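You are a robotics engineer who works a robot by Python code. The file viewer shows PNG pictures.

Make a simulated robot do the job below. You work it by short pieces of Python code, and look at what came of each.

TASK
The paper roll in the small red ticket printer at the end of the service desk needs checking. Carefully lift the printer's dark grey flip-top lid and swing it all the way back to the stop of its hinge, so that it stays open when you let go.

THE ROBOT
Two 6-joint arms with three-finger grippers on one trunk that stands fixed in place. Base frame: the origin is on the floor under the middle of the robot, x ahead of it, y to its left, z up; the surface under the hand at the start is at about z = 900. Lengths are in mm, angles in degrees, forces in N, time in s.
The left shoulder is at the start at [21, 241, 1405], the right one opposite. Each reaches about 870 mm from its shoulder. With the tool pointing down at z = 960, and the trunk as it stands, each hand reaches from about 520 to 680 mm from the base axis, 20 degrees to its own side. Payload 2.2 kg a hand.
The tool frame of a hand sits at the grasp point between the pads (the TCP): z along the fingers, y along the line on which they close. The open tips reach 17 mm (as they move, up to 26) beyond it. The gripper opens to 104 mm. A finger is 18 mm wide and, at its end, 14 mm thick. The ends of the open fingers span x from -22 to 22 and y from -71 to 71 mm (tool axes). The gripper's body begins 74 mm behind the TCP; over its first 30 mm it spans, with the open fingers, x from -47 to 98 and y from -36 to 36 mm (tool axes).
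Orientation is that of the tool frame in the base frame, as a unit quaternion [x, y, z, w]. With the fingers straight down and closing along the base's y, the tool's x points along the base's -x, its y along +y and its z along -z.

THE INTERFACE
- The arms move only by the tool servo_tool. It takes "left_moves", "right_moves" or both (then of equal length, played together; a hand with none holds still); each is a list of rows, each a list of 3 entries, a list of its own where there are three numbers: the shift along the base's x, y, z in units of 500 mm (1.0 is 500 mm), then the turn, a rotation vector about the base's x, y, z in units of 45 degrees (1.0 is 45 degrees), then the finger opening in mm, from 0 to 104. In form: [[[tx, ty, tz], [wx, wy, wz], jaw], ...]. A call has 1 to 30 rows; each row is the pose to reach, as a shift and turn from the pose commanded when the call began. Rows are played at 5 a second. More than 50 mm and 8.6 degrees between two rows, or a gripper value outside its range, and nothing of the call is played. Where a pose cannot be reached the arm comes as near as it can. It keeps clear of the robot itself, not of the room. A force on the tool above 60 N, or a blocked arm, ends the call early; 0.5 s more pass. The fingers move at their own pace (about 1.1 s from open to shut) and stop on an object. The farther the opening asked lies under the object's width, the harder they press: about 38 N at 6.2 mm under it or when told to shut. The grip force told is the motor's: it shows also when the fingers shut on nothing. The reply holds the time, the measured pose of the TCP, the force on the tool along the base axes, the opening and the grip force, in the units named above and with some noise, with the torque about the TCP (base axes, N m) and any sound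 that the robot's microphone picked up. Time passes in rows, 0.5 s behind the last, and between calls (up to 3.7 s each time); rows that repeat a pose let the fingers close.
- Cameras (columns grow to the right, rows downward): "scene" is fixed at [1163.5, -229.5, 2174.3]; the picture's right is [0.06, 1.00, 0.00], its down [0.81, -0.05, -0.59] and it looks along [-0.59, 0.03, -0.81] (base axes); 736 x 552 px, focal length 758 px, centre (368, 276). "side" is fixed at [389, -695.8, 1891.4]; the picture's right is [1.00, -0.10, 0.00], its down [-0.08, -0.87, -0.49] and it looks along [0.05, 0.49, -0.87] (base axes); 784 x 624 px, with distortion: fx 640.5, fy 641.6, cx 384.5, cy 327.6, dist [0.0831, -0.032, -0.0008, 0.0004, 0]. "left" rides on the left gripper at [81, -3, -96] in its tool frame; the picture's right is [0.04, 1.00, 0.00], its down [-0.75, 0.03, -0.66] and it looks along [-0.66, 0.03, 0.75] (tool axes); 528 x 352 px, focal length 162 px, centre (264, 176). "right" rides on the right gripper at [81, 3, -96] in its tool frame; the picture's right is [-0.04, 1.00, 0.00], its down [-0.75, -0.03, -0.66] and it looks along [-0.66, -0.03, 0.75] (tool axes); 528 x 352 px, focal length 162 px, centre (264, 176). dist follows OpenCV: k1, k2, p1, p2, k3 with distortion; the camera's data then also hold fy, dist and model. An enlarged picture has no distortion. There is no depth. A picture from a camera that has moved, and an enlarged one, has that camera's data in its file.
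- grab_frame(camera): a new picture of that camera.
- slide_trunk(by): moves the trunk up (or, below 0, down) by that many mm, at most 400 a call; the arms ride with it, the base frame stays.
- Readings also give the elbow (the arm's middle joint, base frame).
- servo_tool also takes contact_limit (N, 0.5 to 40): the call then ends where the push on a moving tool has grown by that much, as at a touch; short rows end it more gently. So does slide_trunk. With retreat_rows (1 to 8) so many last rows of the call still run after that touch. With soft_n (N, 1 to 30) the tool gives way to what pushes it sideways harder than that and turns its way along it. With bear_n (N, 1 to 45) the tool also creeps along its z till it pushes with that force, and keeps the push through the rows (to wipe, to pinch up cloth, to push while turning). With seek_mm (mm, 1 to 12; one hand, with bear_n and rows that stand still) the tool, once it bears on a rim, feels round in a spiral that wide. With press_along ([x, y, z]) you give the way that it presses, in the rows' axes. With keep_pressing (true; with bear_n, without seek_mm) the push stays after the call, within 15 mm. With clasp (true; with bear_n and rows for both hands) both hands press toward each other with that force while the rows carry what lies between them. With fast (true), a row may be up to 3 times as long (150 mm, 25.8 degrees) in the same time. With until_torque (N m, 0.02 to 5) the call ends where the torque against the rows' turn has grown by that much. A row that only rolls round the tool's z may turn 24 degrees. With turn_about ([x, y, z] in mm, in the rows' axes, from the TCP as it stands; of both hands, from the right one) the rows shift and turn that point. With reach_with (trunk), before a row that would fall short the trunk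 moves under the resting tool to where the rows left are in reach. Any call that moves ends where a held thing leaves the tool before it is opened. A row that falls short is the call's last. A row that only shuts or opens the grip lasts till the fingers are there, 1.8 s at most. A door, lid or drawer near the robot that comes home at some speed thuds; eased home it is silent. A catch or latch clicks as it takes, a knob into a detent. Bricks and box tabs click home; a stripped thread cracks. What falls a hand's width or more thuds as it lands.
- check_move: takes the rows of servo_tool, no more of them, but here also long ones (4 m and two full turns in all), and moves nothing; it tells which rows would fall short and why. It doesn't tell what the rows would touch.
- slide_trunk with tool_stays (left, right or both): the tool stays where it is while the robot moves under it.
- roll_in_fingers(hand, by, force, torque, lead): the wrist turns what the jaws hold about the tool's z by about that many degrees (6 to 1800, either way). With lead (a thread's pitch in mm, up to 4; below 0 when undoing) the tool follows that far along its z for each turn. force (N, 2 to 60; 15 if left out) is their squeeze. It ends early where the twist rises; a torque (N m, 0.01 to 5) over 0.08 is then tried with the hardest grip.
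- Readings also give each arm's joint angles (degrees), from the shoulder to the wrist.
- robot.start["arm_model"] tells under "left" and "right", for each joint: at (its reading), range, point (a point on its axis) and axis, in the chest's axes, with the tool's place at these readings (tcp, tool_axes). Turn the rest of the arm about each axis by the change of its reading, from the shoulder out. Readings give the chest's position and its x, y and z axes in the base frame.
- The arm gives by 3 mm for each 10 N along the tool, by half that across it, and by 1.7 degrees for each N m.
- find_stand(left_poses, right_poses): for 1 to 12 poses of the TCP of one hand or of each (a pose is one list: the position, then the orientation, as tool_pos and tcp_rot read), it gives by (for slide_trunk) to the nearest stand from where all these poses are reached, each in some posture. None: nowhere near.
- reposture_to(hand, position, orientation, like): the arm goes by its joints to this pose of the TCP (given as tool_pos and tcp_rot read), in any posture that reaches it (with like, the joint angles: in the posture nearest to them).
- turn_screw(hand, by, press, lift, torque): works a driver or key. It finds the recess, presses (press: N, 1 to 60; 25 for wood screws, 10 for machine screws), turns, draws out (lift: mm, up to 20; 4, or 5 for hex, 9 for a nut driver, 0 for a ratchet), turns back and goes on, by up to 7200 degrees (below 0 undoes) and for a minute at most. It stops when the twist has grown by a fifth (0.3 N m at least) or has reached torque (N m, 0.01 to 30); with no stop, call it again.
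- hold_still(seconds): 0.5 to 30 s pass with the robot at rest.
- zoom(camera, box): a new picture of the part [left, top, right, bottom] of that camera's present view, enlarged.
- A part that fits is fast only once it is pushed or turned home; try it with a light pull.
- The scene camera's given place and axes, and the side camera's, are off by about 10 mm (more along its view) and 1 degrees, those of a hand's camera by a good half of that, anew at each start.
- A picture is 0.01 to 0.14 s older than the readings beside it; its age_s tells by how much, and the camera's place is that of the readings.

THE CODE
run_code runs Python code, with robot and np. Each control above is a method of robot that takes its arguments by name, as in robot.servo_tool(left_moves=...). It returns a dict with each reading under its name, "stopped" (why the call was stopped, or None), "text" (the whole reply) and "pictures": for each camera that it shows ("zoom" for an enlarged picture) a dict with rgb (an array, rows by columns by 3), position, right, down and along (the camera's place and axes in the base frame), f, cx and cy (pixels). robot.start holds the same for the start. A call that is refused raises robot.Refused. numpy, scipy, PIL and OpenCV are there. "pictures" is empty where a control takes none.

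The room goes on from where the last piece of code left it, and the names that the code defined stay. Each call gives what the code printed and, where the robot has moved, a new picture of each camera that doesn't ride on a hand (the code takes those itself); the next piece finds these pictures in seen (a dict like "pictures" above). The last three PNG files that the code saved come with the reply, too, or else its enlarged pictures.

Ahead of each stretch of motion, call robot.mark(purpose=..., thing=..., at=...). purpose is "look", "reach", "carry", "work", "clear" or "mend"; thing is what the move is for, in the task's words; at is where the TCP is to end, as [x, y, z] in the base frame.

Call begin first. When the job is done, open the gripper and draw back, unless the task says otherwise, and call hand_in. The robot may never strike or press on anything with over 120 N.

Request:
begin()

```text
The code runs in /workdir/runs/start0.
t: 0.0
left_tool_pos: [614.1, 240.1, 1114.1]
left_tcp_rot: [0.0, 1.0, 0.0, -0.001]
left_force: [-0.6, -0.1, -0.3]
left_torque: [0.0, 0.0, -0.06]
left_opening: 103.9
left_finger_force: 0.1
left_joint angles: [53.1, 0.0, 0.0, 61.7, 0.0, -114.6, 0.0]
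left_elbow: [312.0, 243.2, 1219.4]
right_tool_pos: [325.9, -436.9, 1315.7]
right_tcp_rot: [0.0, 1.0, 0.0, 0.0]
right_force: [-0.5, -0.8, -0.1]
right_torque: [-0.01, 0.0, 0.0]
right_opening: 103.9
right_finger_force: 0.0
right_joint angles: [8.6, 111.8, 0.0, 120.3, 113.0, -86.5, 28.0]
right_elbow: [34.7, -559.8, 1534.7]
trunk travel left (down, up): [-597.0, 145.0]
chest position: [1.8, 0.1, 1403.2]
chest axes: [[1.0, 0.0, -0.0051], [0.0, 1.0, 0.0001], [0.0051, -0.0001, 1.0]]
at 0 s; pictures: scene, side
```

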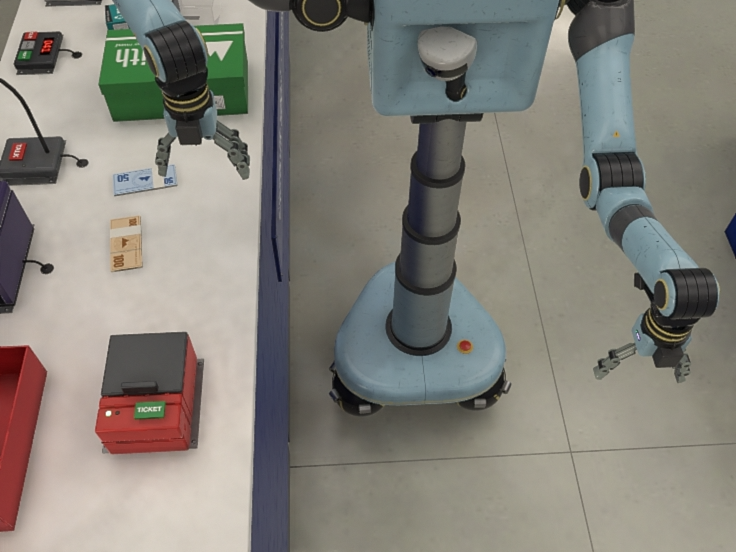

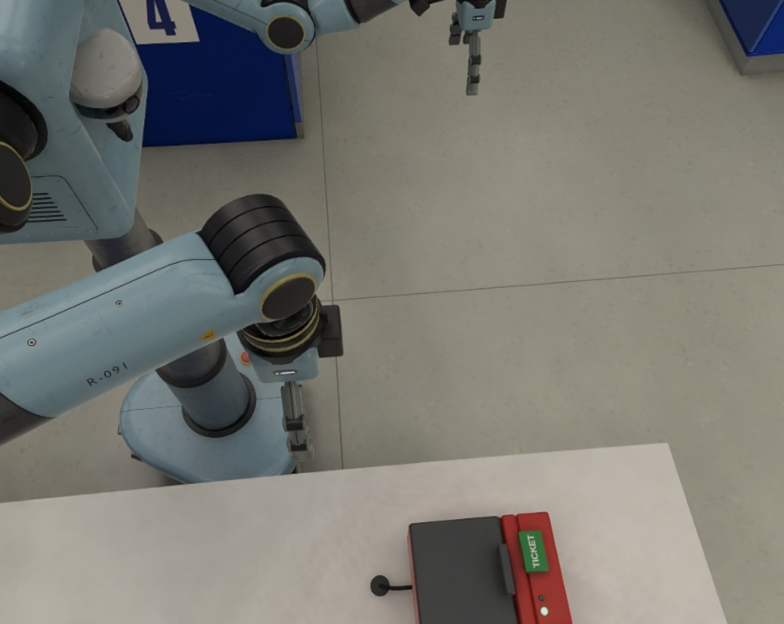

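```python
from PIL import Image
print(robot.start.keys())
print(robot.start['arm_model'])
for k,v in robot.start['pictures'].items():
    print(k,{a:b for a,b in v.items() if a!='rgb'})
z1=robot.zoom(camera='scene',box=[70,310,230,470])
z2=robot.zoom(camera='side',box=[360,474,600,624])
for z,n in((z1,'z1'),(z2,'z2')):
    p=z['pictures']['zoom']; print({a:b for a,b in p.items() if a!='rgb'}, p['rgb'].shape)
    Image.fromarray(p['rgb']).save(n+'.png')
r=robot.grab_frame(camera='right')
p=r['pictures']['right']; print({a:b for a,b in p.items() if a!='rgb'})
Image.fromarray(p['rgb']).resize((1056,704)).save('r.png')
```

```text
dict_keys(['stopped', 'text', 't', 'left_tool_pos', 'left_tcp_rot', 'left_force', 'left_torque', 'left_opening', 'left_finger_force', 'left_joint angles', 'left_elbow', 'right_tool_pos', 'right_tcp_rot', 'right_force', 'right_torque', 'right_opening', 'right_finger_force', 'right_joint angles', 'right_elbow', 'trunk travel left (down, up)', 'chest position', 'chest axes', 'pictures', 'arm_model'])
{'left': {'at': [53.12, 0.01, 0.0, 61.74, 0.02, -114.59, 0.02], 'range': [[-66.0, 170.0], [-23.0, 147.0], [0.0, 0.0], [2.0, 144.0], [-164.0, 164.0], [-115.0, 115.0], [-172.0, 172.0]], 'point': [[19.5, 170.4, 0.2], [19.5, 241.4, 0.2], [101.9, 241.4, -61.5], [312.3, 241.4, -181.3], [417.1, 241.4, -166.2], [612.5, 241.5, -75.6], [612.8, 241.4, -130.6]], 'axis': [[0.0, -1.0, 0.0001], [0.5998, 0.0001, 0.8001], [0.0, 0.0, 0.0], [0.0001, -1.0, 0.0], [-0.9072, -0.0001, -0.4208], [0.0, -1.0, 0.0003], [-0.0052, 0.0003, 1.0]], 'slides': [False, False, False, False, False, False, False], 'tcp': [613.6, 241.4, -287.8], 'tool_axes': [[-1.0, -0.0004, -0.0052], [-0.0004, 1.0, -0.0003], [0.0052, -0.0003, -1.0]]}, 'right': {'at': [8.55, 111.83, 0.0, 120.29, 113.02, -86.49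, 27.97], 'range': [[-66.0, 170.0], [-23.0, 147.0], [0.0, 0.0], [2.0, 144.0], [-164.0, 164.0], [-115.0, 115.0], [-172.0, 172.0]], 'point': [[19.5, -170.0, 0.3], [19.5, -241.0, 0.3], [13.8, -336.6, 38.2], [30.5, -559.6, 131.1], [133.6, -536.5, 137.3], [323.6, -435.6, 125.0], [323.9, -435.7, 70.0]], 'axis': [[0.0, -1.0, 0.0001], [-0.9888, 0.0, -0.1491], [0.0, 0.0, 0.0], [-0.1384, 0.372, 0.9179], [0.8818, 0.4682, -0.0568], [0.469, -0.8832, 0.0026], [0.0051, -0.0002, -1.0]], 'slides': [False, False, False, False, False, False, False], 'tcp': [324.7, -435.7, -87.1], 'tool_axes': [[-1.0, 0.0, -0.0051], [0.0, 1.0, -0.0002], [0.0051, -0.0002, -1.0]]}}
scene {'position': array([1163.5, -229.5, 2174.3]), 'right': array([0.0562, 0.9984, 0.    ]), 'down': array([ 0.8088, -0.0455, -0.5863]), 'along': array([-0.5854,  0.0329, -0.8101]), 'f': 758.3, 'cx': 368.0, 'cy': 276.0, 'age_s': 0.017}
right {'position': array([ 247.1, -433.7, 1410.8]), 'right': array([ 4.070e-02,  9.992e-01, -7.000e-04]), 'down': array([ 0.754 , -0.0302,  0.6562]), 'along': array([ 0.6556, -0.0272, -0.7546]), 'f': 162.1, 'cx': 264.0, 'cy': 176.0, 'age_s': 0.036}
left {'position': array([ 532.9,  237.4, 1210.5]), 'right': array([-0.0398,  0.9992, -0.001 ]), 'down': array([0.7534, 0.0307, 0.6568]), 'along': array([ 0.6564,  0.0254, -0.754 ]), 'f': 162.1, 'cx': 264.0, 'cy': 176.0, 'age_s': 0.035}
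side {'position': array([ 389. , -695.8, 1891.4]), 'right': array([ 0.9953, -0.0971,  0.    ]), 'down': array([-0.0845, -0.8669, -0.4913]), 'along': array([ 0.0477,  0.489 , -0.871 ]), 'f': 640.5, 'cx': 384.5, 'cy': 327.6, 'fy': 641.6, 'dist': array([ 0.0831, -0.032 , -0.0008,  0.0004,  0.    ]), 'model': 'radial', 'age_s': 0.033}
{'position': array([1163.5, -229.5, 2174.3]), 'right': array([0.0562, 0.9984, 0.    ]), 'down': array([ 0.8088, -0.0455, -0.5863]), 'along': array([-0.5854,  0.0329, -0.8101]), 'f': 2616.1, 'cx': 1120.1, 'cy': -117.3, 'age_s': 0.017} (552, 736, 3)
{'position': array([ 389. , -695.8, 1891.4]), 'right': array([ 0.9953, -0.0971,  0.    ]), 'down': array([-0.0845, -0.8669, -0.4913]), 'along': array([ 0.0477,  0.489 , -0.871 ]), 'f': 2116.6, 'cx': 80.7, 'cy': -405.6, 'age_s': 0.033} (630, 784, 3)
{'position': array([ 247.1, -433.7, 1410.8]), 'right': array([ 4.070e-02,  9.992e-01, -7.000e-04]), 'down': array([ 0.754 , -0.0302,  0.6562]), 'along': array([ 0.6556, -0.0272, -0.7546]), 'f': 162.1, 'cx': 264.0, 'cy': 176.0, 'age_s': 0.036}
at 0 s; pictures: z1.png, z2.png, r.png
```

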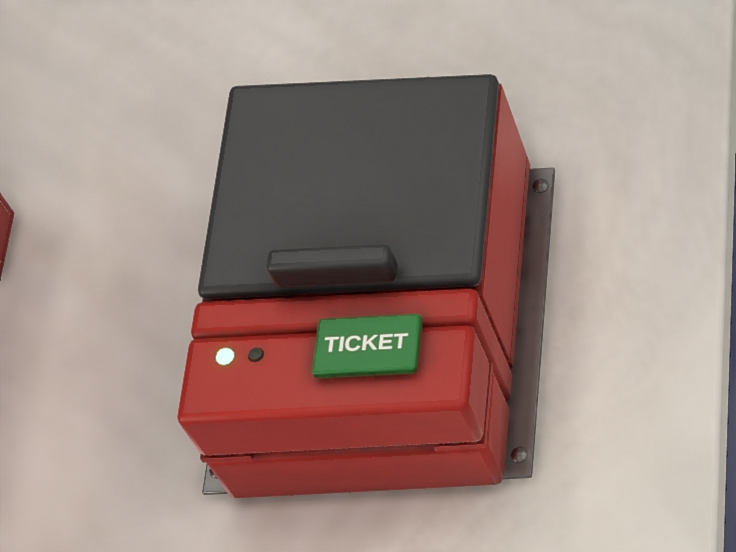

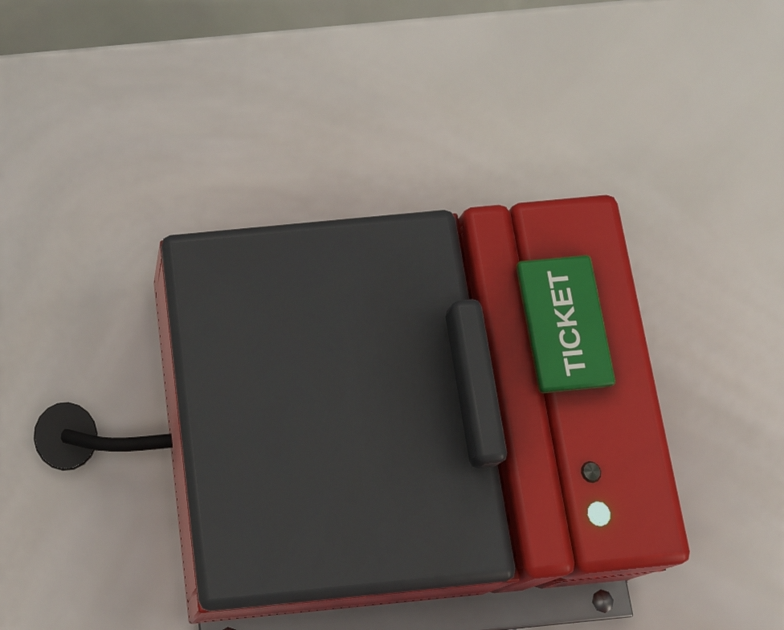

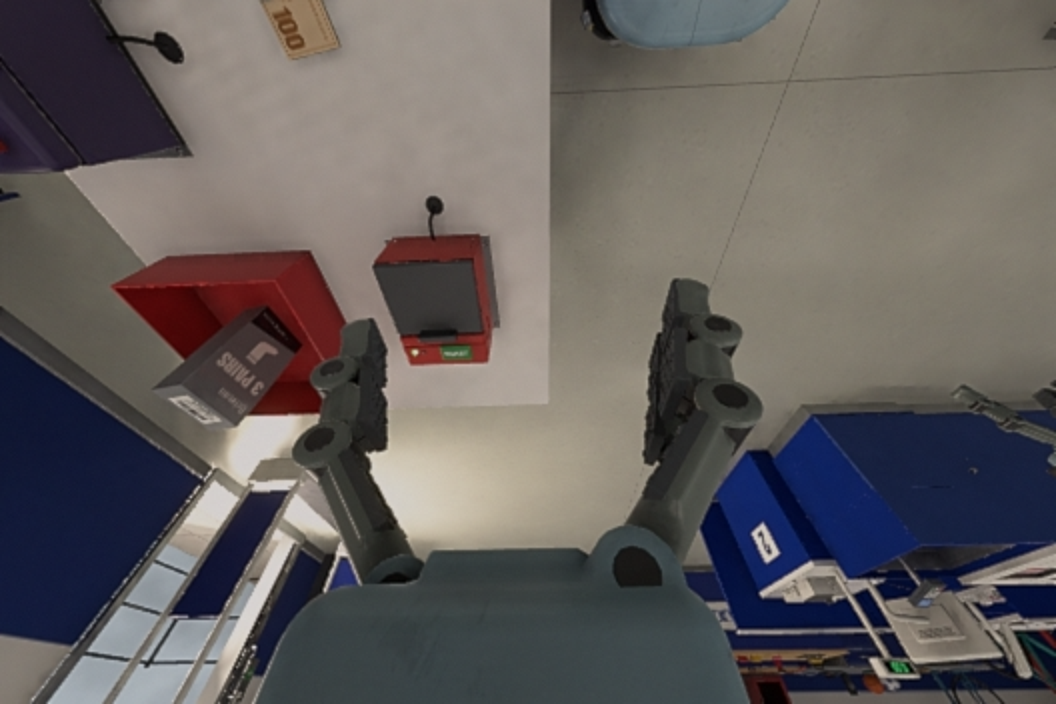

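```python
def zz(cam,box,n):
    z=robot.zoom(camera=cam,box=box)
    p=z['pictures']['zoom']; print({a:b for a,b in p.items() if a!='rgb'}, p['rgb'].shape)
    Image.fromarray(p['rgb']).save(n+'.png'); return p
Z1=z1['pictures']['zoom'];Z2=z2['pictures']['zoom']
Z3=zz('right',[160,105,280,185],'z3')
Z4=zz('scene',[105,365,185,425],'z4')
Z5=zz('side',[460,530,560,610],'z5')
Image.fromarray(Z3['rgb']).resize((1056,704),Image.LANCZOS).save('z3.png')
```

```text
{'position': array([ 247.1, -433.7, 1410.8]), 'right': array([ 4.070e-02,  9.992e-01, -7.000e-04]), 'down': array([ 0.754 , -0.0302,  0.6562]), 'along': array([ 0.6556, -0.0272, -0.7546]), 'f': 713.3, 'cx': 457.6, 'cy': 312.4, 'age_s': 0.036} (352, 528, 3)
{'position': array([1163.5, -229.5, 2174.3]), 'right': array([0.0562, 0.9984, 0.    ]), 'down': array([ 0.8088, -0.0455, -0.5863]), 'along': array([-0.5854,  0.0329, -0.8101]), 'f': 6976.4, 'cx': 2419.6, 'cy': -818.8, 'age_s': 0.017} (552, 736, 3)
{'position': array([ 389. , -695.8, 1891.4]), 'right': array([ 0.9953, -0.0971,  0.    ]), 'down': array([-0.0845, -0.8669, -0.4913]), 'along': array([ 0.0477,  0.489 , -0.871 ]), 'f': 5078.2, 'cx': -589.5, 'cy': -1577.9, 'age_s': 0.033} (630, 784, 3)
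at 0 s; pictures: z4.png, z5.png, z3.png
```

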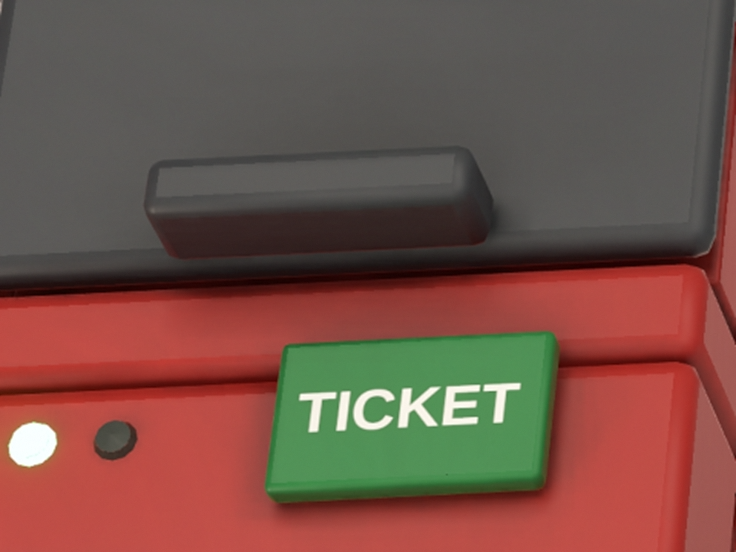

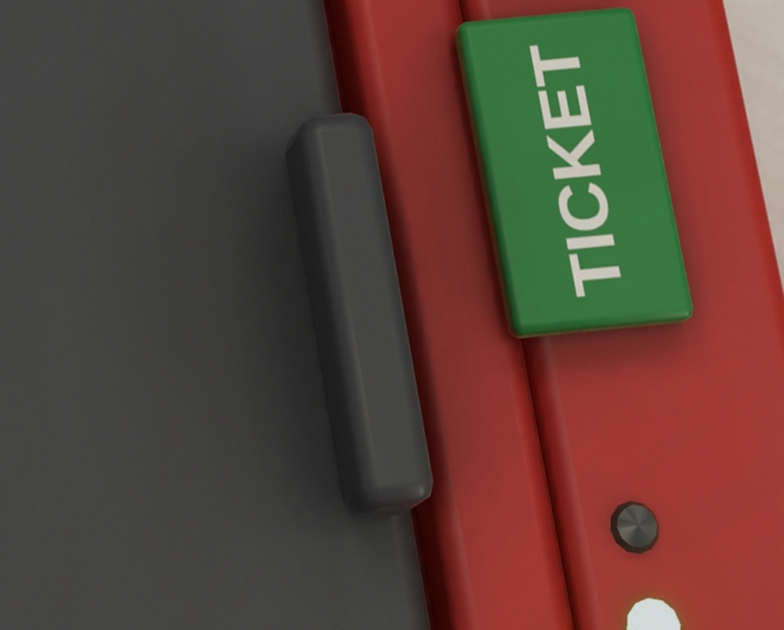

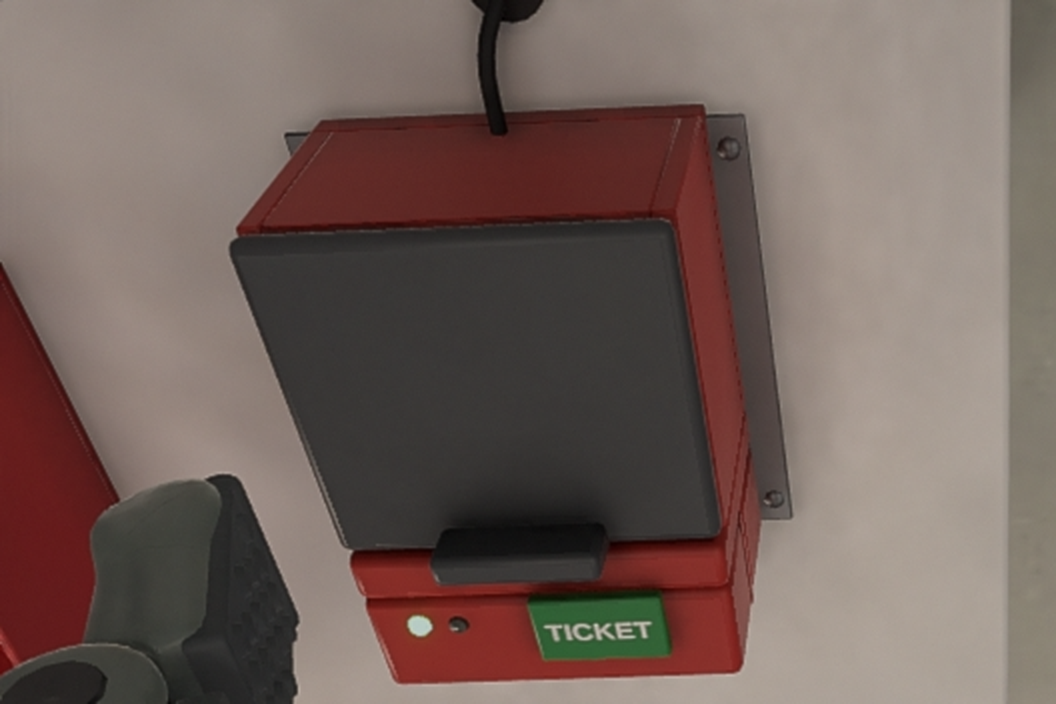

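```python
r=robot.grab_frame(camera='left')
p=r['pictures']['left']
Image.fromarray(p['rgb']).resize((1056,704)).save('l.png')
```

```text
at 0 s; pictures: l.png
```

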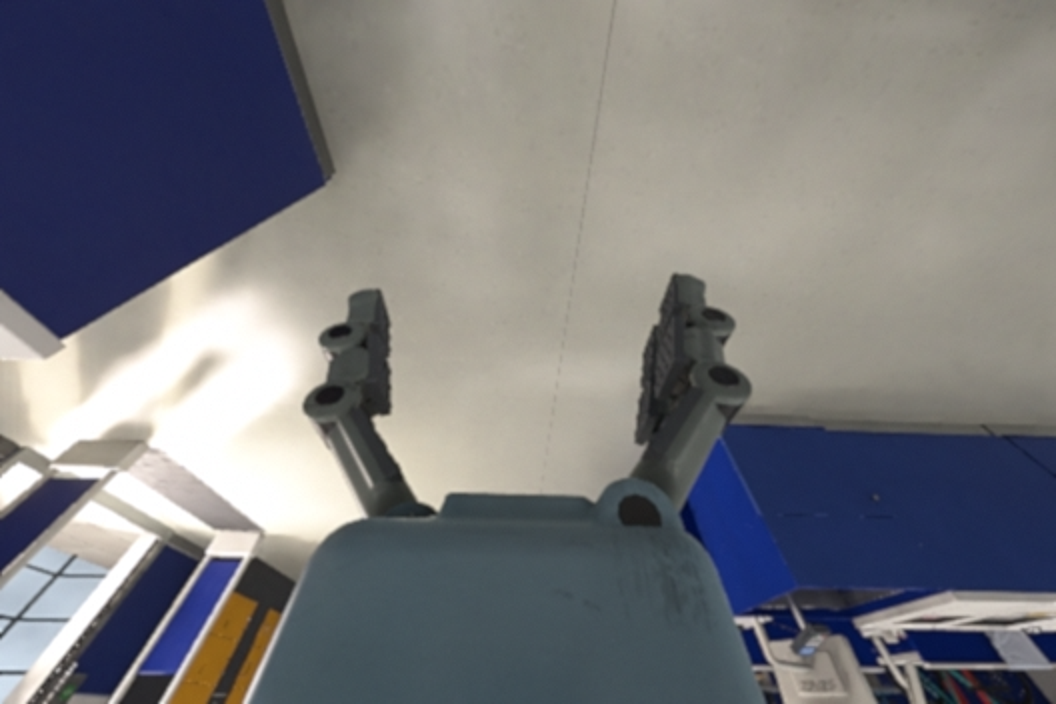

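```python
def ray(p,uv):
    d=p['along']+p['right']*(uv[0]-p['cx'])/p['f']+p['down']*(uv[1]-p['cy'])/p.get('fy',p['f'])
    return np.array(p['position'],float),d/np.linalg.norm(d)
def tri(obs):
    A=np.zeros((3,3));b=np.zeros(3);R_=[]
    for p,uv in obs:
        o,d=ray(p,uv);M=np.eye(3)-np.outer(d,d);A+=M;b+=M@o;R_.append((o,M))
    X=np.linalg.solve(A,b)
    return X,[round(float(np.linalg.norm(M@(X-o))),1) for o,M in R_]
def proj(p,X):
    v=np.array(X)-p['position'];z=v@p['along']
    return np.array([p['cx']+p['f']*(v@p['right'])/z,p['cy']+p.get('fy',p['f'])*(v@p['down'])/z])
h=lambda u,v:(u/2,v/2)
pts={
'lid r-':[(Z1,(232,88)),(Z2,(201,603)),(Z3,h(232,249))],
'lid r+':[(Z1,(494,76)),(Z2,(164,238)),(Z3,h(671,229))],
'lid f+':[(Z1,(478,279)),(Z2,(455,211)),(Z3,h(717,536))],
'lid f-':[(Z1,(199,290)),(Z2,(513,574)),(Z3,h(343,547))],
'led':[(Z1,(225,356)),(Z2,(599,514)),(Z3,h(420,626))],
'knob':[(Z1,(255.5,353)),(Z2,(591.5,471)),(Z3,h(458,626))],
'tk r-':[(Z4,(284,345)),(Z5,(514,333)),(Z3,h(528,602))],
'tk r+':[(Z4,(553,332)),(Z5,(460,23)),(Z3,h(661,597))],
'tk f+':[(Z4,(542,481)),(Z5,(633,8)),(Z3,h(670,656))],
'tk f-':[(Z4,(267,492)),(Z5,(692,316)),(Z3,h(542,659))],
'bar r-':[(Z4,(152,162)),(Z5,(362,497)),(Z3,h(432,562))],
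'bar r+':[(Z4,(465,149)),(Z5,(310,119)),(Z3,h(599,557))],
'bar f+':[(Z4,(462,192)),(Z5,(368,115)),(Z3,h(601,579))],
'bar f-':[(Z4,(147,205)),(Z5,(428,490)),(Z3,h(438,583))],
'screw r+':[(Z1,(541,185)),(Z3,h(728,149))],
'screw f+':[(Z1,(519,454)),(Z3,h(773,498))],
'plate r+':[(Z1,(554,168)),(Z3,h(745,114))],
'plate f+':[(Z1,(532,477)),(Z3,h(792,518))],
}
np.set_printoptions(precision=1,suppress=True)
for k,o in pts.items():
    print(k,*tri(o), '|', [tri([o[i],o[j]])[0] for i,j in ((0,1),(0,2),(1,2))] if len(o)==3 else '')
```

```text
lid r- [ 435.5 -643.5 1020.9] [3.0, 5.0, 4.0] | [array([ 439.6, -642.1, 1030. ]), array([ 432.9, -646.5, 1017.3]), array([ 436.2, -642.5, 1017.8])]
lid r+ [ 435.8 -510.8 1020.9] [1.7, 6.7, 5.7] | [array([ 440.9, -509.5, 1031.1]), array([ 432.1, -513.6, 1016.5]), array([ 437.2, -510. , 1015.6])]
lid f+ [ 552.7 -511.3 1018. ] [2.2, 8.6, 7.5] | [array([ 557.5, -508.9, 1030.6]), array([ 547.9, -514. , 1013.6]), array([ 557.4, -511.3, 1009.3])]
lid f- [ 551.  -645.2 1018.4] [2.4, 7.1, 5.7] | [array([ 555.2, -642.7, 1030.4]), array([ 547.1, -648. , 1014.7]), array([ 554.2, -645.5, 1011.9])]
led [ 587.6 -627.7 1018.9] [2.2, 6.8, 5.5] | [array([ 591.2, -625.4, 1030.2]), array([ 583.9, -630.1, 1015.5]), array([ 591.5, -628.1, 1012.2])]
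knob [ 587.5 -612.9 1020.1] [2.2, 7.2, 5.9] | [array([ 591.3, -610.5, 1031.8]), array([ 583.6, -615.5, 1016.5]), array([ 591.4, -613.2, 1013.2])]
tk r- [ 573.3 -583.  1024.6] [2.1, 7.0, 5.7] | [array([ 577.1, -581. , 1035.9]), array([ 569.4, -585.5, 1021. ]), array([ 577.1, -583.1, 1017.6])]
tk r+ [ 573.6 -534.7 1024.6] [2.2, 7.8, 6.5] | [array([ 577.8, -532.8, 1037. ]), array([ 569.3, -537.4, 1020.6]), array([ 578.2, -534.3, 1016.4])]
tk f+ [ 602.7 -535.1 1023.7] [2.0, 8.1, 7.0] | [array([ 606.7, -532.5, 1035.7]), array([ 598.3, -537.8, 1019.6]), array([ 607.5, -535.2, 1016.2])]
tk f- [ 602.1 -583.4 1023.7] [2.0, 7.7, 6.5] | [array([ 605.9, -580.9, 1035.5]), array([ 597.9, -586.1, 1019.8]), array([ 606.4, -583.8, 1016.7])]
bar r- [ 542.2 -606.4 1039. ] [2.5, 6.4, 5.1] | [array([ 546. , -604.6, 1049.8]), array([ 538.7, -608.9, 1035.7]), array([ 545.1, -606.2, 1033. ])]
bar r+ [ 543.3 -549.8 1039.3] [2.7, 7.6, 6.1] | [array([ 547.8, -548.2, 1051.9]), array([ 539. , -552.3, 1035.5]), array([ 547.7, -549.2, 1030.6])]
bar f+ [ 552.4 -550.  1039.7] [2.3, 7.8, 6.4] | [array([ 556.9, -548.1, 1052.1]), array([ 547.9, -552.5, 1035.9]), array([ 556.9, -549.9, 1031.3])]
bar f- [ 551.6 -606.4 1039.5] [2.5, 7.2, 5.7] | [array([ 555.8, -604.3, 1051.3]), array([ 547.5, -608.9, 1036. ]), array([ 555.4, -606.6, 1032.2])]
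screw r+ [ 445.8 -506.1  925.3] [1.5, 1.5] | 
screw f+ [ 599.7 -507.1  920.1] [1.5, 1.5] | 
plate r+ [ 434.5 -499.6  923.4] [0.9, 0.9] | 
plate f+ [ 611.8 -500.1  918.3] [1.8, 1.8] |
at 0 s; pictures: none, as the robot has not moved
```

```python
from scipy.spatial.transform import Rotation as Rot
from scipy.optimize import least_squares
AM=robot.start['arm_model']['right']
chest=np.array(robot.start['chest position']);CA=np.array(robot.start['chest axes']).T
def fk(q,dz=0):
    R=np.eye(3);t=np.zeros(3);P=[]
    for i in range(7):
        ax=np.array(AM['axis'][i]);pt=np.array(AM['point'][i])
        P.append(R@pt+t)
        if np.linalg.norm(ax)<.5: continue
        Ri=Rot.from_rotvec(ax/np.linalg.norm(ax)*np.radians(q[i]-AM['at'][i])).as_matrix()
        t=R@(pt-Ri@pt)+t;R=R@Ri
    p=R@np.array(AM['tcp'])+t;Rt=R@np.array(AM['tool_axes']).T
    c=chest+[0,0,dz]
    return CA@p+c,CA@Rt,[CA@x+c for x in P]
idx=[0,1,3,4,5,6]
lo=np.array(AM['range'])[idx,0];hi=np.array(AM['range'])[idx,1]
def ik(p,R,q0,dz=0):
    def f(x):
        q=np.zeros(7);q[idx]=x
        a,b,_=fk(q,dz)
        return np.r_[a-p,200*Rot.from_matrix(b@R.T).as_rotvec()]
    s=least_squares(f,np.clip(np.array(q0)[idx],lo+.01,hi-.01),bounds=(lo,hi))
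    q=np.zeros(7);q[idx]=s.x
    return q,np.linalg.norm(s.fun)
R0=np.diag([-1.,1,-1])
q0=np.array(robot.start['right_joint angles'])
H=np.array([435,-578,1015.]);G=np.array([547,-578,1045.])
for yaw in (90,-90):
  for tilt in (0,15,30):
    Rg=Rot.from_euler('x',-tilt,degrees=True).as_matrix()@Rot.from_euler('z',yaw,degrees=True).as_matrix()@R0
    q=q0.copy();p0=np.array(robot.start['right_tool_pos']);rv=Rot.from_matrix(Rg@R0.T).as_rotvec();me=0
    for s in np.linspace(0,1,11):
        q,e=ik(p0+(G-p0)*s,Rot.from_rotvec(rv*s).as_matrix()@R0,q);me=max(me,e)
    print('yaw',yaw,'tilt',tilt,'z',np.round(Rg[:,2]*100),'approach err',round(me,1))
    for a in range(0,131,10):
        Ra=Rot.from_euler('y',-a,degrees=True).as_matrix()
        q,e=ik(H+Ra@(G-H),Ra@Rg,q);P=fk(q)[2]
        if a%20==0 or a>90: print('  ',a,q[idx],round(e,1),'elbow',P[3],'wrist',P[5])
S=robot.start['pictures']['scene']
def onz(p,uv,z):
    o,d=ray(p,uv);return o+d*(z-o[2])/d[2]
for n,uv in dict(boxb1=(112,121),boxb2=(248,112),note=(145,180),note2=(126,243),edge1=(264,120),edge2=(251,540)).items(): print(n,onz(S,uv,915))
for z in (980,1000,1020,1040): print(z,onz(S,(100,84),z),onz(S,(244,76),z),onz(S,(244,24),z))
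```

```text
yaw 90 tilt 0 z [   0.    0. -100.] approach err 42.1
   0 [ -66.   140.8   66.1  158.3  -37.7 -111. ] 42.1 elbow [ 277.  -457.9 1482.6] wrist [ 499.4 -556.7 1277.5]
   20 [ -59.4  133.    73.7  161.6  -24.5 -119.6] 0.0 elbow [ 238.8 -491.8 1495.5] wrist [ 457.5 -577.9 1280.8]
   40 [-39.4 109.4  93.   93.   -9.8 -73.4] 0.0 elbow [ 117.3 -564.7 1471.7] wrist [ 365.2 -577.9 1272.5]
   60 [-33.6  90.   97.  -33.4  -8.8  33.1] 37.7 elbow [  46.5 -584.1 1386.4] wrist [ 310.6 -575.6 1209. ]
   80 [-53.1  90.   96.8 -84.  -49.9  80.9] 34.1 elbow [  39.3 -584.1 1378.9] wrist [ 229.1 -576.7 1123.5]
   100 [-52.1  77.9  95.2 -99.3 -61.4  84.2] 0.0 elbow [ -17.  -576.6 1335.5] wrist [ 177.1 -578.1 1083.3]
   110 [ -38.9   60.5   87.5 -120.7  -60.4   92.5] 0.0 elbow [ -61.7 -539.7 1253.1] wrist [ 169.2 -578.1 1037.5]
   120 [ -29.5   49.8   77.6 -134.7  -68.2  100.2] 0.0 elbow [ -62.2 -503.2 1196.1] wrist [ 169.3 -578.1  991. ]
   130 [ -19.9   41.8   64.8 -144.   -79.8  106.7] 0.0 elbow [ -38.1 -469.9 1152.8] wrist [ 177.5 -578.1  945.2]
yaw 90 tilt 15 z [  0. -26. -97.] approach err 34.5
   0 [-66.  145.   70.6 135.3 -33.6 -88.3] 34.5 elbow [ 290.9 -437.8 1488.7] wrist [ 507.5 -514.7 1268.6]
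   20 [-58.1 137.3  82.3 106.4 -19.6 -61.9] 0.0 elbow [ 251.9 -473.7 1509.9] wrist [ 459.9 -523.  1274. ]
   40 [-43.  116.3 100.6  31.4 -24.6  -4.8] 0.0 elbow [ 147.5 -548.7 1493.3] wrist [ 369.8 -523.1 1266.9]
   60 [-33.1  90.  109.3  -5.8 -37.5   5.7] 21.5 elbow [  46.6 -584.1 1386.6] wrist [ 304.8 -508.  1216.7]
   80 [-50.9  90.  108.8 -53.5 -57.2  51.7] 23.6 elbow [  40.2 -584.1 1379.6] wrist [ 234.5 -510.6 1138.4]
   100 [-47.4  71.5 103.7 -82.7 -59.6  64.7] 0.0 elbow [ -38.8 -566.4 1307.5] wrist [ 184.2 -523.2 1084.5]
   110 [ -38.6   56.6   96.4 -102.3  -58.5   73.9] 0.0 elbow [ -73.6 -527.6 1237.4] wrist [ 176.  -523.2 1039.9]
   120 [ -31.3   46.5   87.2 -117.8  -63.9   84.8] 0.0 elbow [ -76.4 -489.9 1186.2] wrist [ 175.6 -523.2  994.5]
   130 [ -23.4   38.8   75.9 -128.9  -73.1   94.8] 0.0 elbow [ -58.2 -456.2 1146.3] wrist [ 183.1 -523.2  949.8]
yaw 90 tilt 30 z [  0. -50. -87.] approach err 39.8
   0 [-66.  147.   75.8 109.6 -32.9 -63.8] 39.8 elbow [ 297.1 -427.8 1491.4] wrist [ 499.8 -486.1 1253.1]
   20 [-61.1 144.2  86.2  74.9 -29.9 -24. ] 0.0 elbow [ 280.2 -441.8 1509.9] wrist [ 467.1 -471.9 1254.1]
   40 [-51.1 129.1 103.7  26.7 -41.8  15. ] 0.0 elbow [ 209.2 -507.4 1514.7] wrist [ 383.4 -471.9 1250.6]
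   60 [-44.6 106.8 114.2  -4.6 -57.2  24.5] 0.0 elbow [ 112.9 -569.5 1452.4] wrist [ 305.9 -472.  1218.8]
   80 [-47.   90.  116.1 -34.9 -66.5  36.3] 0.1 elbow [  41.8 -584.1 1381. ] wrist [ 244.  -471.9 1162.3]
   100 [-38.   59.9 109.3 -70.1 -59.4  43.5] 0.0 elbow [ -61.4 -537.8 1249.3] wrist [ 205.1 -472.  1088.1]
   110 [-34.3  49.9 103.  -87.2 -59.7  55.4] 0.0 elbow [ -79.1 -503.6 1204.3] wrist [ 195.9 -472.  1047.1]
   120 [ -29.7   41.8   94.8 -102.2  -63.2   68.6] 0.0 elbow [ -80.4 -469.6 1166.5] wrist [ 193.9 -472.  1005.1]
   130 [ -24.1   35.2   85.  -113.9  -69.9   81.4] 0.0 elbow [ -66.6 -438.7 1135.3] wrist [ 199.3 -472.   963.4]
yaw -90 tilt 0 z [   0.    0. -100.] approach err 42.1
   0 [-66.  140.8  66.1 158.3 -37.7  69. ] 42.1 elbow [ 277.  -457.9 1482.6] wrist [ 499.4 -556.8 1277.5]
   20 [-59.4 133.   73.8 161.5 -24.5  60.4] 0.0 elbow [ 238.7 -491.8 1495.5] wrist [ 457.5 -577.9 1280.8]
   40 [-39.3 109.4  93.   93.   -9.8 106.6] 0.0 elbow [ 117.2 -564.7 1471.7] wrist [ 365.1 -577.9 1272.4]
   60 [-29.8  87.6  96.8   5.5  -7.  172. ] 38.3 elbow [  40.3 -583.8 1375.6] wrist [ 315.7 -576.7 1216.2]
   80 [-53.1  90.   96.9  96.1  49.9  80.8] 34.1 elbow [  39.5 -584.1 1379. ] wrist [ 229.1 -576.5 1123.5]
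   100 [-52.1  78.   95.2  80.7  61.4  84.2] 0.0 elbow [ -16.9 -576.6 1335.6] wrist [ 177.1 -577.9 1083.3]
   110 [-38.9  60.5  87.6  59.3  60.4  92.5] 0.0 elbow [ -61.7 -539.7 1253.2] wrist [ 169.2 -577.9 1037.4]
   120 [-29.5  49.8  77.6  45.3  68.2 100.2] 0.0 elbow [ -62.3 -503.2 1196.1] wrist [ 169.3 -577.9  990.9]
   130 [-19.9  41.8  64.9  36.   79.8 106.7] 0.0 elbow [ -38.1 -469.8 1152.8] wrist [ 177.6 -577.9  945.1]
yaw -90 tilt 15 z [  0. -26. -97.] approach err 34.5
   0 [-66.  145.   70.6 135.3 -33.6  91.7] 34.5 elbow [ 290.9 -437.8 1488.7] wrist [ 507.5 -514.7 1268.5]
   20 [-58.1 137.3  82.3 106.4 -19.6 118.1] 0.0 elbow [ 251.9 -473.8 1509.9] wrist [ 459.9 -523.  1274. ]
   40 [-42.2 115.6 100.6  33.7 -24.4 172. ] 2.6 elbow [ 143.7 -550.5 1492.2] wrist [ 369.4 -525.  1269.2]
   60 [-27.6  84.3 109.2   1.8 -37.6 172. ] 23.0 elbow [  32.1 -582.4 1358.9] wrist [ 309.1 -507.2 1221.1]
   80 [-23.4  62.8 113.3 -25.7 -47.2 172. ] 68.8 elbow [ -14.  -546.1 1247.3] wrist [ 281.5 -459.8 1166.2]
   100 [-24.   48.6 117.2 -45.8 -54.3 172. ] 117.9 elbow [ -44.4 -498.3 1183.9] wrist [ 257.2 -410.2 1133.1]
   110 [-24.7  43.4 118.5 -52.8 -56.3 172. ] 144.7 elbow [ -56.5 -476.9 1164.7] wrist [ 247.2 -391.3 1122.9]
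   120 [-25.3  39.1 119.5 -58.3 -57.7 172. ] 173.2 elbow [ -66.4 -457.5 1150.1] wrist [ 239.3 -375.9 1115. ]
   130 [-25.6  35.4 119.9 -62.7 -58.6 172. ] 203.5 elbow [ -73.6 -439.9 1138.6] wrist [ 234.  -363.7 1108.3]
yaw -90 tilt 30 z [  0. -50. -87.] approach err 39.8
   0 [-66.  147.   75.8 109.6 -32.9 116.2] 39.8 elbow [ 297.1 -427.8 1491.4] wrist [ 499.8 -486.1 1253.1]
   20 [-61.1 144.2  86.2  74.8 -29.9 156. ] 0.0 elbow [ 280.2 -441.8 1510. ] wrist [ 467.1 -471.9 1254. ]
   40 [-43.2 121.5 103.1  38.7 -36.3 172. ] 31.2 elbow [ 166.7 -533.5 1512.7] wrist [ 380.6 -497.7 1279.8]
   60 [-20.8  73.1 114.2  -1.1 -55.3 161.6] 0.0 elbow [  13.9 -569.4 1299.6] wrist [ 305.9 -471.9 1218.7]
   80 [-22.2  57.7 115.8 -30.4 -58.4 172. ] 37.4 elbow [ -20.7 -531.  1222.2] wrist [ 277.8 -437.4 1163. ]
   100 [-21.2  43.4 117.6 -48.4 -62.4 172. ] 90.3 elbow [ -41.7 -476.8 1160.2] wrist [ 264.6 -394.4 1133.4]
   110 [-21.3  38.4 118.7 -54.4 -64.1 172. ] 119.9 elbow [ -49.4 -454.1 1142.1] wrist [ 258.8 -376.3 1125.8]
   120 [-21.5  34.2 119.6 -59.  -65.4 172. ] 151.3 elbow [ -55.6 -433.7 1128.3] wrist [ 254.2 -360.8 1120.6]
   130 [-21.4  30.5 120.2 -62.5 -66.4 172. ] 184.0 elbow [ -59.8 -415.3 1117.5] wrist [ 251.3 -347.9 1116.8]
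boxb1 [-240.7 -767.4  915. ]
boxb2 [-254.1 -441.9  915. ]
note [ -41.8 -665.8  915. ]
note2 [ 138.6 -684.9  915. ]
edge1 [-223.7 -402.4  915. ]
edge2 [ 775.5 -399.6  915. ]
980 [-298.7 -786.2  980. ] [-308.6 -445.2  980. ] [-512.4 -453.2  980. ]
1000 [-274.2 -776.9 1000. ] [-283.9 -441.6 1000. ] [-484.4 -449.5 1000. ]
1020 [-249.7 -767.6 1020. ] [-259.3 -437.9 1020. ] [-456.3 -445.7 1020. ]
1040 [-225.2 -758.3 1040. ] [-234.6 -434.3 1040. ] [-428.2 -442.  1040. ]
at 0 s; pictures: none, as the robot has not moved
```

```python
import time
AX=[np.array(a)/max(np.linalg.norm(a),1e-9) for a in AM['axis']];PT=[np.array(a) for a in AM['point']]
KK=[np.array([[0,-a[2],a[1]],[a[2],0,-a[0]],[-a[1],a[0],0]]) for a in AX];K2=[k@k for k in KK];I3=np.eye(3)
TC=np.array(AM['tcp']);TA=np.array(AM['tool_axes']).T
def fkj(q,dz=0):
    R=CA.copy();t=chest+[0,0,dz];P=[];A=[]
    for i in idx:
        P.append(R@PT[i]+t);A.append(R@AX[i])
        a=np.radians(q[i]-AM['at'][i]);Ri=I3+np.sin(a)*KK[i]+(1-np.cos(a))*K2[i]
        t=R@(PT[i]-Ri@PT[i])+t;R=R@Ri
    p=R@TC+t;P=np.array(P);A=np.array(A)
    J=np.vstack([np.cross(A,p-P).T,200*A.T])
    return p,R@TA,P,J
def ik2(p,R,q0,dz=0,n=40):
    q=np.array(q0,float)
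    for _ in range(n):
        a,b,P,J=fkj(q,dz)
        e=np.r_[p-a,200*Rot.from_matrix(R@b.T).as_rotvec()]
        if np.linalg.norm(e)<.05: break
        d=np.degrees(np.linalg.solve(J.T@J+25*np.eye(6),J.T@e));m=np.abs(d).max()
        if m>25:d*=25/m
        q[idx]=np.clip(q[idx]+d,lo,hi)
    return q,np.linalg.norm(e)
rng=np.random.default_rng(0)
def allik(p,R,dz,n=25):
    out=[]
    for _ in range(n):
        q=np.zeros(7);q[idx]=rng.uniform(lo,hi)
        q,e=ik2(p,R,q,dz)
        if e<.5 and not any(np.abs(q-o).max()<3 for o in out): out.append(q)
    return out
t0=time.time()
for dz in (140,70,0,-100,-200,-300):
 for yaw in (90,-90):
  for tilt in (0,15,30):
    Rg=Rot.from_euler('x',-tilt,degrees=True).as_matrix()@Rot.from_euler('z',yaw,degrees=True).as_matrix()@R0
    for qs in allik(G,Rg,dz):
        q=qs.copy();mj=0;amax=0;sv=1e9;ez=1e9;qe=q
        for a in range(5,126,5):
            Ra=Rot.from_euler('y',-a,degrees=True).as_matrix()
            qn,e=ik2(H+Ra@(G-H),Ra@Rg,q,dz)
            if e>.5:break
            mj=max(mj,np.abs(qn-q).max());q=qn;amax=a;_,_,P,J=fkj(q,dz);sv=min(sv,np.linalg.svd(J)[1][-1]);ez=min(ez,P[2][2])
        if amax>=100: print(dz,yaw,tilt,'amax',amax,'step',round(mj),'sv',round(sv),'elbz',round(ez),qs[idx].round(),q[idx].round())
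print(time.time()-t0)
```

```text
140 90 30 amax 125 step 15 sv 47 elbz 1227 [ 45.  21.  28. -15. -68. -99.] [  -7.   23.   47. -135.  -76.  100.]
70 90 0 amax 125 step 87 sv 5 elbz 1195 [  57.   31.   19.   17.  -81. -120.] [ -11.   36.   49. -155.  -82.  113.]
70 90 15 amax 125 step 21 sv 29 elbz 1189 [  44.   28.   43.    6.  -85. -110.] [ -17.   33.   62. -139.  -73.  101.]
70 90 30 amax 125 step 11 sv 60 elbz 1181 [  39.   24.   50.  -11.  -84. -104.] [ -19.   30.   73. -123.  -68.   87.]
6.499906301498413
at 0 s; pictures: none, as the robot has not moved
```

```python
def RG(tilt,yaw=90): return Rot.from_euler('x',-tilt,degrees=True).as_matrix()@Rot.from_euler('z',yaw,degrees=True).as_matrix()@R0
for dz in (0,30,50,70,85,100,115):
  for tilt in (10,15,20,25,30,35):
    Rg=RG(tilt)
    qs,e0=ik2(G,Rg,[40,25,0,50,0,-85,-105],dz)
    q=qs.copy();mj=0;amax=0;sv=np.linalg.svd(fkj(q,dz)[3])[1][-1];q2m=0
    for a in range(5,126,5):
        Ra=Rot.from_euler('y',-a,degrees=True).as_matrix()
        qn,e=ik2(H+Ra@(G-H),Ra@Rg,q,dz)
        if e>.5:break
        mj=max(mj,np.abs(qn-q).max());q=qn;amax=a;_,_,P,J=fkj(q,dz);sv=min(sv,np.linalg.svd(J)[1][-1]);q2m=max(q2m,q[1])
    print(dz,tilt,'e0',round(e0,1),'amax',amax,'step',round(mj),'sv',round(sv),'q2max',round(q2m),qs[idx].round(),q[idx].round())
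Z6=zz('scene',[135,95,265,193],'z6')
Z7=zz('side',[230,345,380,475],'z7')
Z8=zz('right',[130,110,400,290],'z8')
Image.fromarray(Z8['rgb']).resize((1056,704),Image.LANCZOS).save('z8.png')
```

```text
0 10 e0 0.0 amax 45 step 14 sv 29 q2max 77 [  47.   32.   50.   12.  -97. -111.] [-12.  77. 102.  47. -41. -59.]
0 15 e0 0.0 amax 45 step 13 sv 39 q2max 72 [  45.   31.   54.    7.  -97. -110.] [ -9.  72. 104.  38. -49. -57.]
0 20 e0 0.0 amax 50 step 18 sv 28 q2max 76 [  43.   29.   57.    2.  -96. -109.] [-16.  76. 108.  23. -47. -38.]
0 25 e0 0.0 amax 55 step 19 sv 25 q2max 77 [  41.   28.   59.   -3.  -96. -108.] [-20.  77. 112.  10. -50. -25.]
0 30 e0 0.0 amax 65 step 18 sv 17 q2max 80 [  40.   26.   61.   -9.  -95. -107.] [-29.  80. 115. -11. -55.  -0.]
0 35 e0 0.0 amax 125 step 12 sv 33 q2max 71 [  39.   25.   62.  -15.  -94. -107.] [ -26.   37.   92. -104.  -66.   70.]
30 10 e0 0.0 amax 50 step 20 sv 22 q2max 79 [  46.   31.   46.   12.  -92. -112.] [-21.  79. 102.  34. -31. -45.]
30 15 e0 0.0 amax 55 step 32 sv 9 q2max 85 [  44.   30.   50.    7.  -92. -110.] [-29.  85. 106.   7. -32. -13.]
30 20 e0 0.0 amax 60 step 26 sv 13 q2max 83 [  42.   28.   53.    2.  -92. -108.] [-31.  83. 109.  -6. -39.  -1.]
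30 25 e0 0.0 amax 125 step 17 sv 23 q2max 78 [  41.   27.   55.   -4.  -91. -107.] [ -24.   36.   80. -120.  -67.   85.]
30 30 e0 0.0 amax 125 step 13 sv 41 q2max 68 [  39.   25.   57.  -10.  -90. -106.] [ -24.   34.   83. -115.  -66.   80.]
30 35 e0 0.0 amax 125 step 11 sv 55 q2max 60 [  38.   24.   58.  -15.  -89. -105.] [ -23.   33.   86. -110.  -66.   75.]
50 10 e0 0.0 amax 55 step 28 sv 17 q2max 79 [  46.   30.   42.   11.  -89. -112.] [-27.  79. 102.  14. -24. -26.]
50 15 e0 0.0 amax 125 step 28 sv 0 q2max 90 [  44.   29.   47.    6.  -89. -110.] [ -20.   35.   69. -135.  -71.   98.]
50 20 e0 0.0 amax 125 step 19 sv 28 q2max 76 [  42.   28.   50.    1.  -89. -108.] [ -21.   34.   72. -129.  -69.   93.]
50 25 e0 0.0 amax 125 step 14 sv 42 q2max 68 [  41.   26.   52.   -4.  -88. -106.] [ -21.   33.   75. -124.  -68.   89.]
50 30 e0 0.0 amax 125 step 12 sv 55 q2max 61 [  39.   25.   54.  -10.  -87. -105.] [ -21.   32.   78. -119.  -67.   84.]
50 35 e0 0.0 amax 125 step 10 sv 67 q2max 55 [  38.   23.   55.  -16.  -86. -103.] [ -21.   30.   81. -114.  -66.   79.]
70 10 e0 0.0 amax 125 step 29 sv 20 q2max 77 [  47.   29.   38.   10.  -85. -112.] [ -15.   34.   58. -144.  -75.  105.]
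70 15 e0 0.0 amax 125 step 21 sv 29 q2max 72 [  44.   28.   43.    6.  -85. -110.] [ -17.   33.   62. -139.  -73.  101.]
70 20 e0 0.0 amax 125 step 17 sv 41 q2max 67 [  42.   27.   46.    1.  -85. -108.] [ -18.   32.   66. -133.  -71.   97.]
70 25 e0 0.0 amax 125 step 13 sv 53 q2max 61 [  41.   25.   48.   -5.  -85. -106.] [ -18.   31.   69. -128.  -69.   92.]
70 30 e0 0.0 amax 125 step 11 sv 60 q2max 56 [  39.   24.   50.  -11.  -84. -104.] [ -19.   30.   73. -123.  -68.   87.]
70 35 e0 0.0 amax 125 step 10 sv 64 q2max 51 [  38.   22.   51.  -17.  -83. -102.] [ -19.   28.   75. -117.  -67.   82.]
85 10 e0 0.0 amax 125 step 29 sv 24 q2max 70 [  48.   29.   34.   10.  -81. -113.] [ -12.   32.   53. -147.  -78.  107.]
85 15 e0 0.0 amax 125 step 21 sv 35 q2max 66 [  45.   28.   39.    5.  -82. -110.] [ -14.   31.   57. -141.  -75.  103.]
85 20 e0 0.0 amax 125 step 16 sv 46 q2max 62 [  43.   26.   43.    0.  -82. -107.] [ -15.   30.   61. -136.  -72.   99.]
85 25 e0 0.0 amax 125 step 13 sv 53 q2max 57 [  41.   25.   45.   -6.  -82. -105.] [ -16.   29.   65. -131.  -70.   94.]
85 30 e0 0.0 amax 125 step 12 sv 57 q2max 52 [  40.   23.   47.  -11.  -81. -103.] [ -17.   28.   68. -125.  -69.   90.]
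85 35 e0 0.0 amax 125 step 10 sv 61 q2max 48 [  39.   22.   47.  -17.  -80. -101.] [ -17.   27.   71. -120.  -68.   85.]
100 10 e0 0.0 amax 125 step 29 sv 25 q2max 65 [  49.   28.   28.    9.  -78. -113.] [  -9.   31.   46. -149.  -81.  110.]
100 15 e0 0.0 amax 125 step 20 sv 36 q2max 62 [  46.   27.   35.    4.  -79. -110.] [ -11.   30.   51. -144.  -77.  106.]
100 20 e0 0.0 amax 125 step 16 sv 44 q2max 58 [  44.   26.   39.   -1.  -79. -107.] [ -13.   29.   56. -139.  -74.  102.]
100 25 e0 0.0 amax 125 step 13 sv 49 q2max 54 [  42.   24.   41.   -6.  -79. -105.] [ -14.   28.   60. -133.  -72.   97.]
100 30 e0 0.0 amax 125 step 12 sv 54 q2max 49 [  40.   23.   43.  -12.  -78. -102.] [ -14.   27.   63. -128.  -70.   92.]
100 35 e0 0.0 amax 125 step 11 sv 58 q2max 45 [  40.   21.   44.  -18.  -77. -100.] [ -15.   26.   66. -123.  -69.   88.]
115 10 e0 0.0 amax 125 step 31 sv 16 q2max 61 [  53.   27.   20.    7.  -72. -114.] [  -5.   29.   38. -152.  -85.  112.]
115 15 e0 0.0 amax 125 step 22 sv 32 q2max 58 [  48.   26.   29.    3.  -75. -110.] [  -7.   28.   44. -147.  -80.  108.]
115 20 e0 0.0 amax 125 step 17 sv 40 q2max 54 [  45.   25.   34.   -2.  -75. -107.] [  -9.   27.   49. -141.  -77.  104.]
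115 25 e0 0.0 amax 125 step 14 sv 46 q2max 51 [  43.   24.   37.   -7.  -75. -104.] [ -11.   26.   54. -136.  -74.  100.]
115 30 e0 0.0 amax 125 step 13 sv 50 q2max 47 [  42.   22.   39.  -13.  -75. -101.] [ -12.   25.   58. -130.  -72.   95.]
115 35 e0 0.0 amax 125 step 11 sv 51 q2max 43 [ 41.  21.  39. -19. -74. -99.] [ -12.   24.   61. -125.  -71.   91.]
{'position': array([1163.5, -229.5, 2174.3]), 'right': array([0.1, 1. , 0. ]), 'down': array([ 0.8, -0. , -0.6]), 'along': array([-0.6,  0. , -0.8]), 'f': 4271.3, 'cx': 1314.3, 'cy': 1019.5, 'age_s': 0.017} (552, 736, 3)
{'position': array([ 389. , -695.8, 1891.4]), 'right': array([ 1. , -0.1,  0. ]), 'down': array([-0.1, -0.9, -0.5]), 'along': array([ 0. ,  0.5, -0.9]), 'f': 3120.9, 'cx': 777.6, 'cy': -84.4, 'age_s': 0.033} (630, 784, 3)
{'position': array([ 247.1, -433.7, 1410.8]), 'right': array([ 0.,  1., -0.]), 'down': array([ 0.8, -0. ,  0.7]), 'along': array([ 0.7, -0. , -0.8]), 'f': 317.0, 'cx': 262.0, 'cy': 129.1, 'age_s': 0.036} (352, 528, 3)
at 0 s; pictures: z6.png, z7.png, z8.png
```

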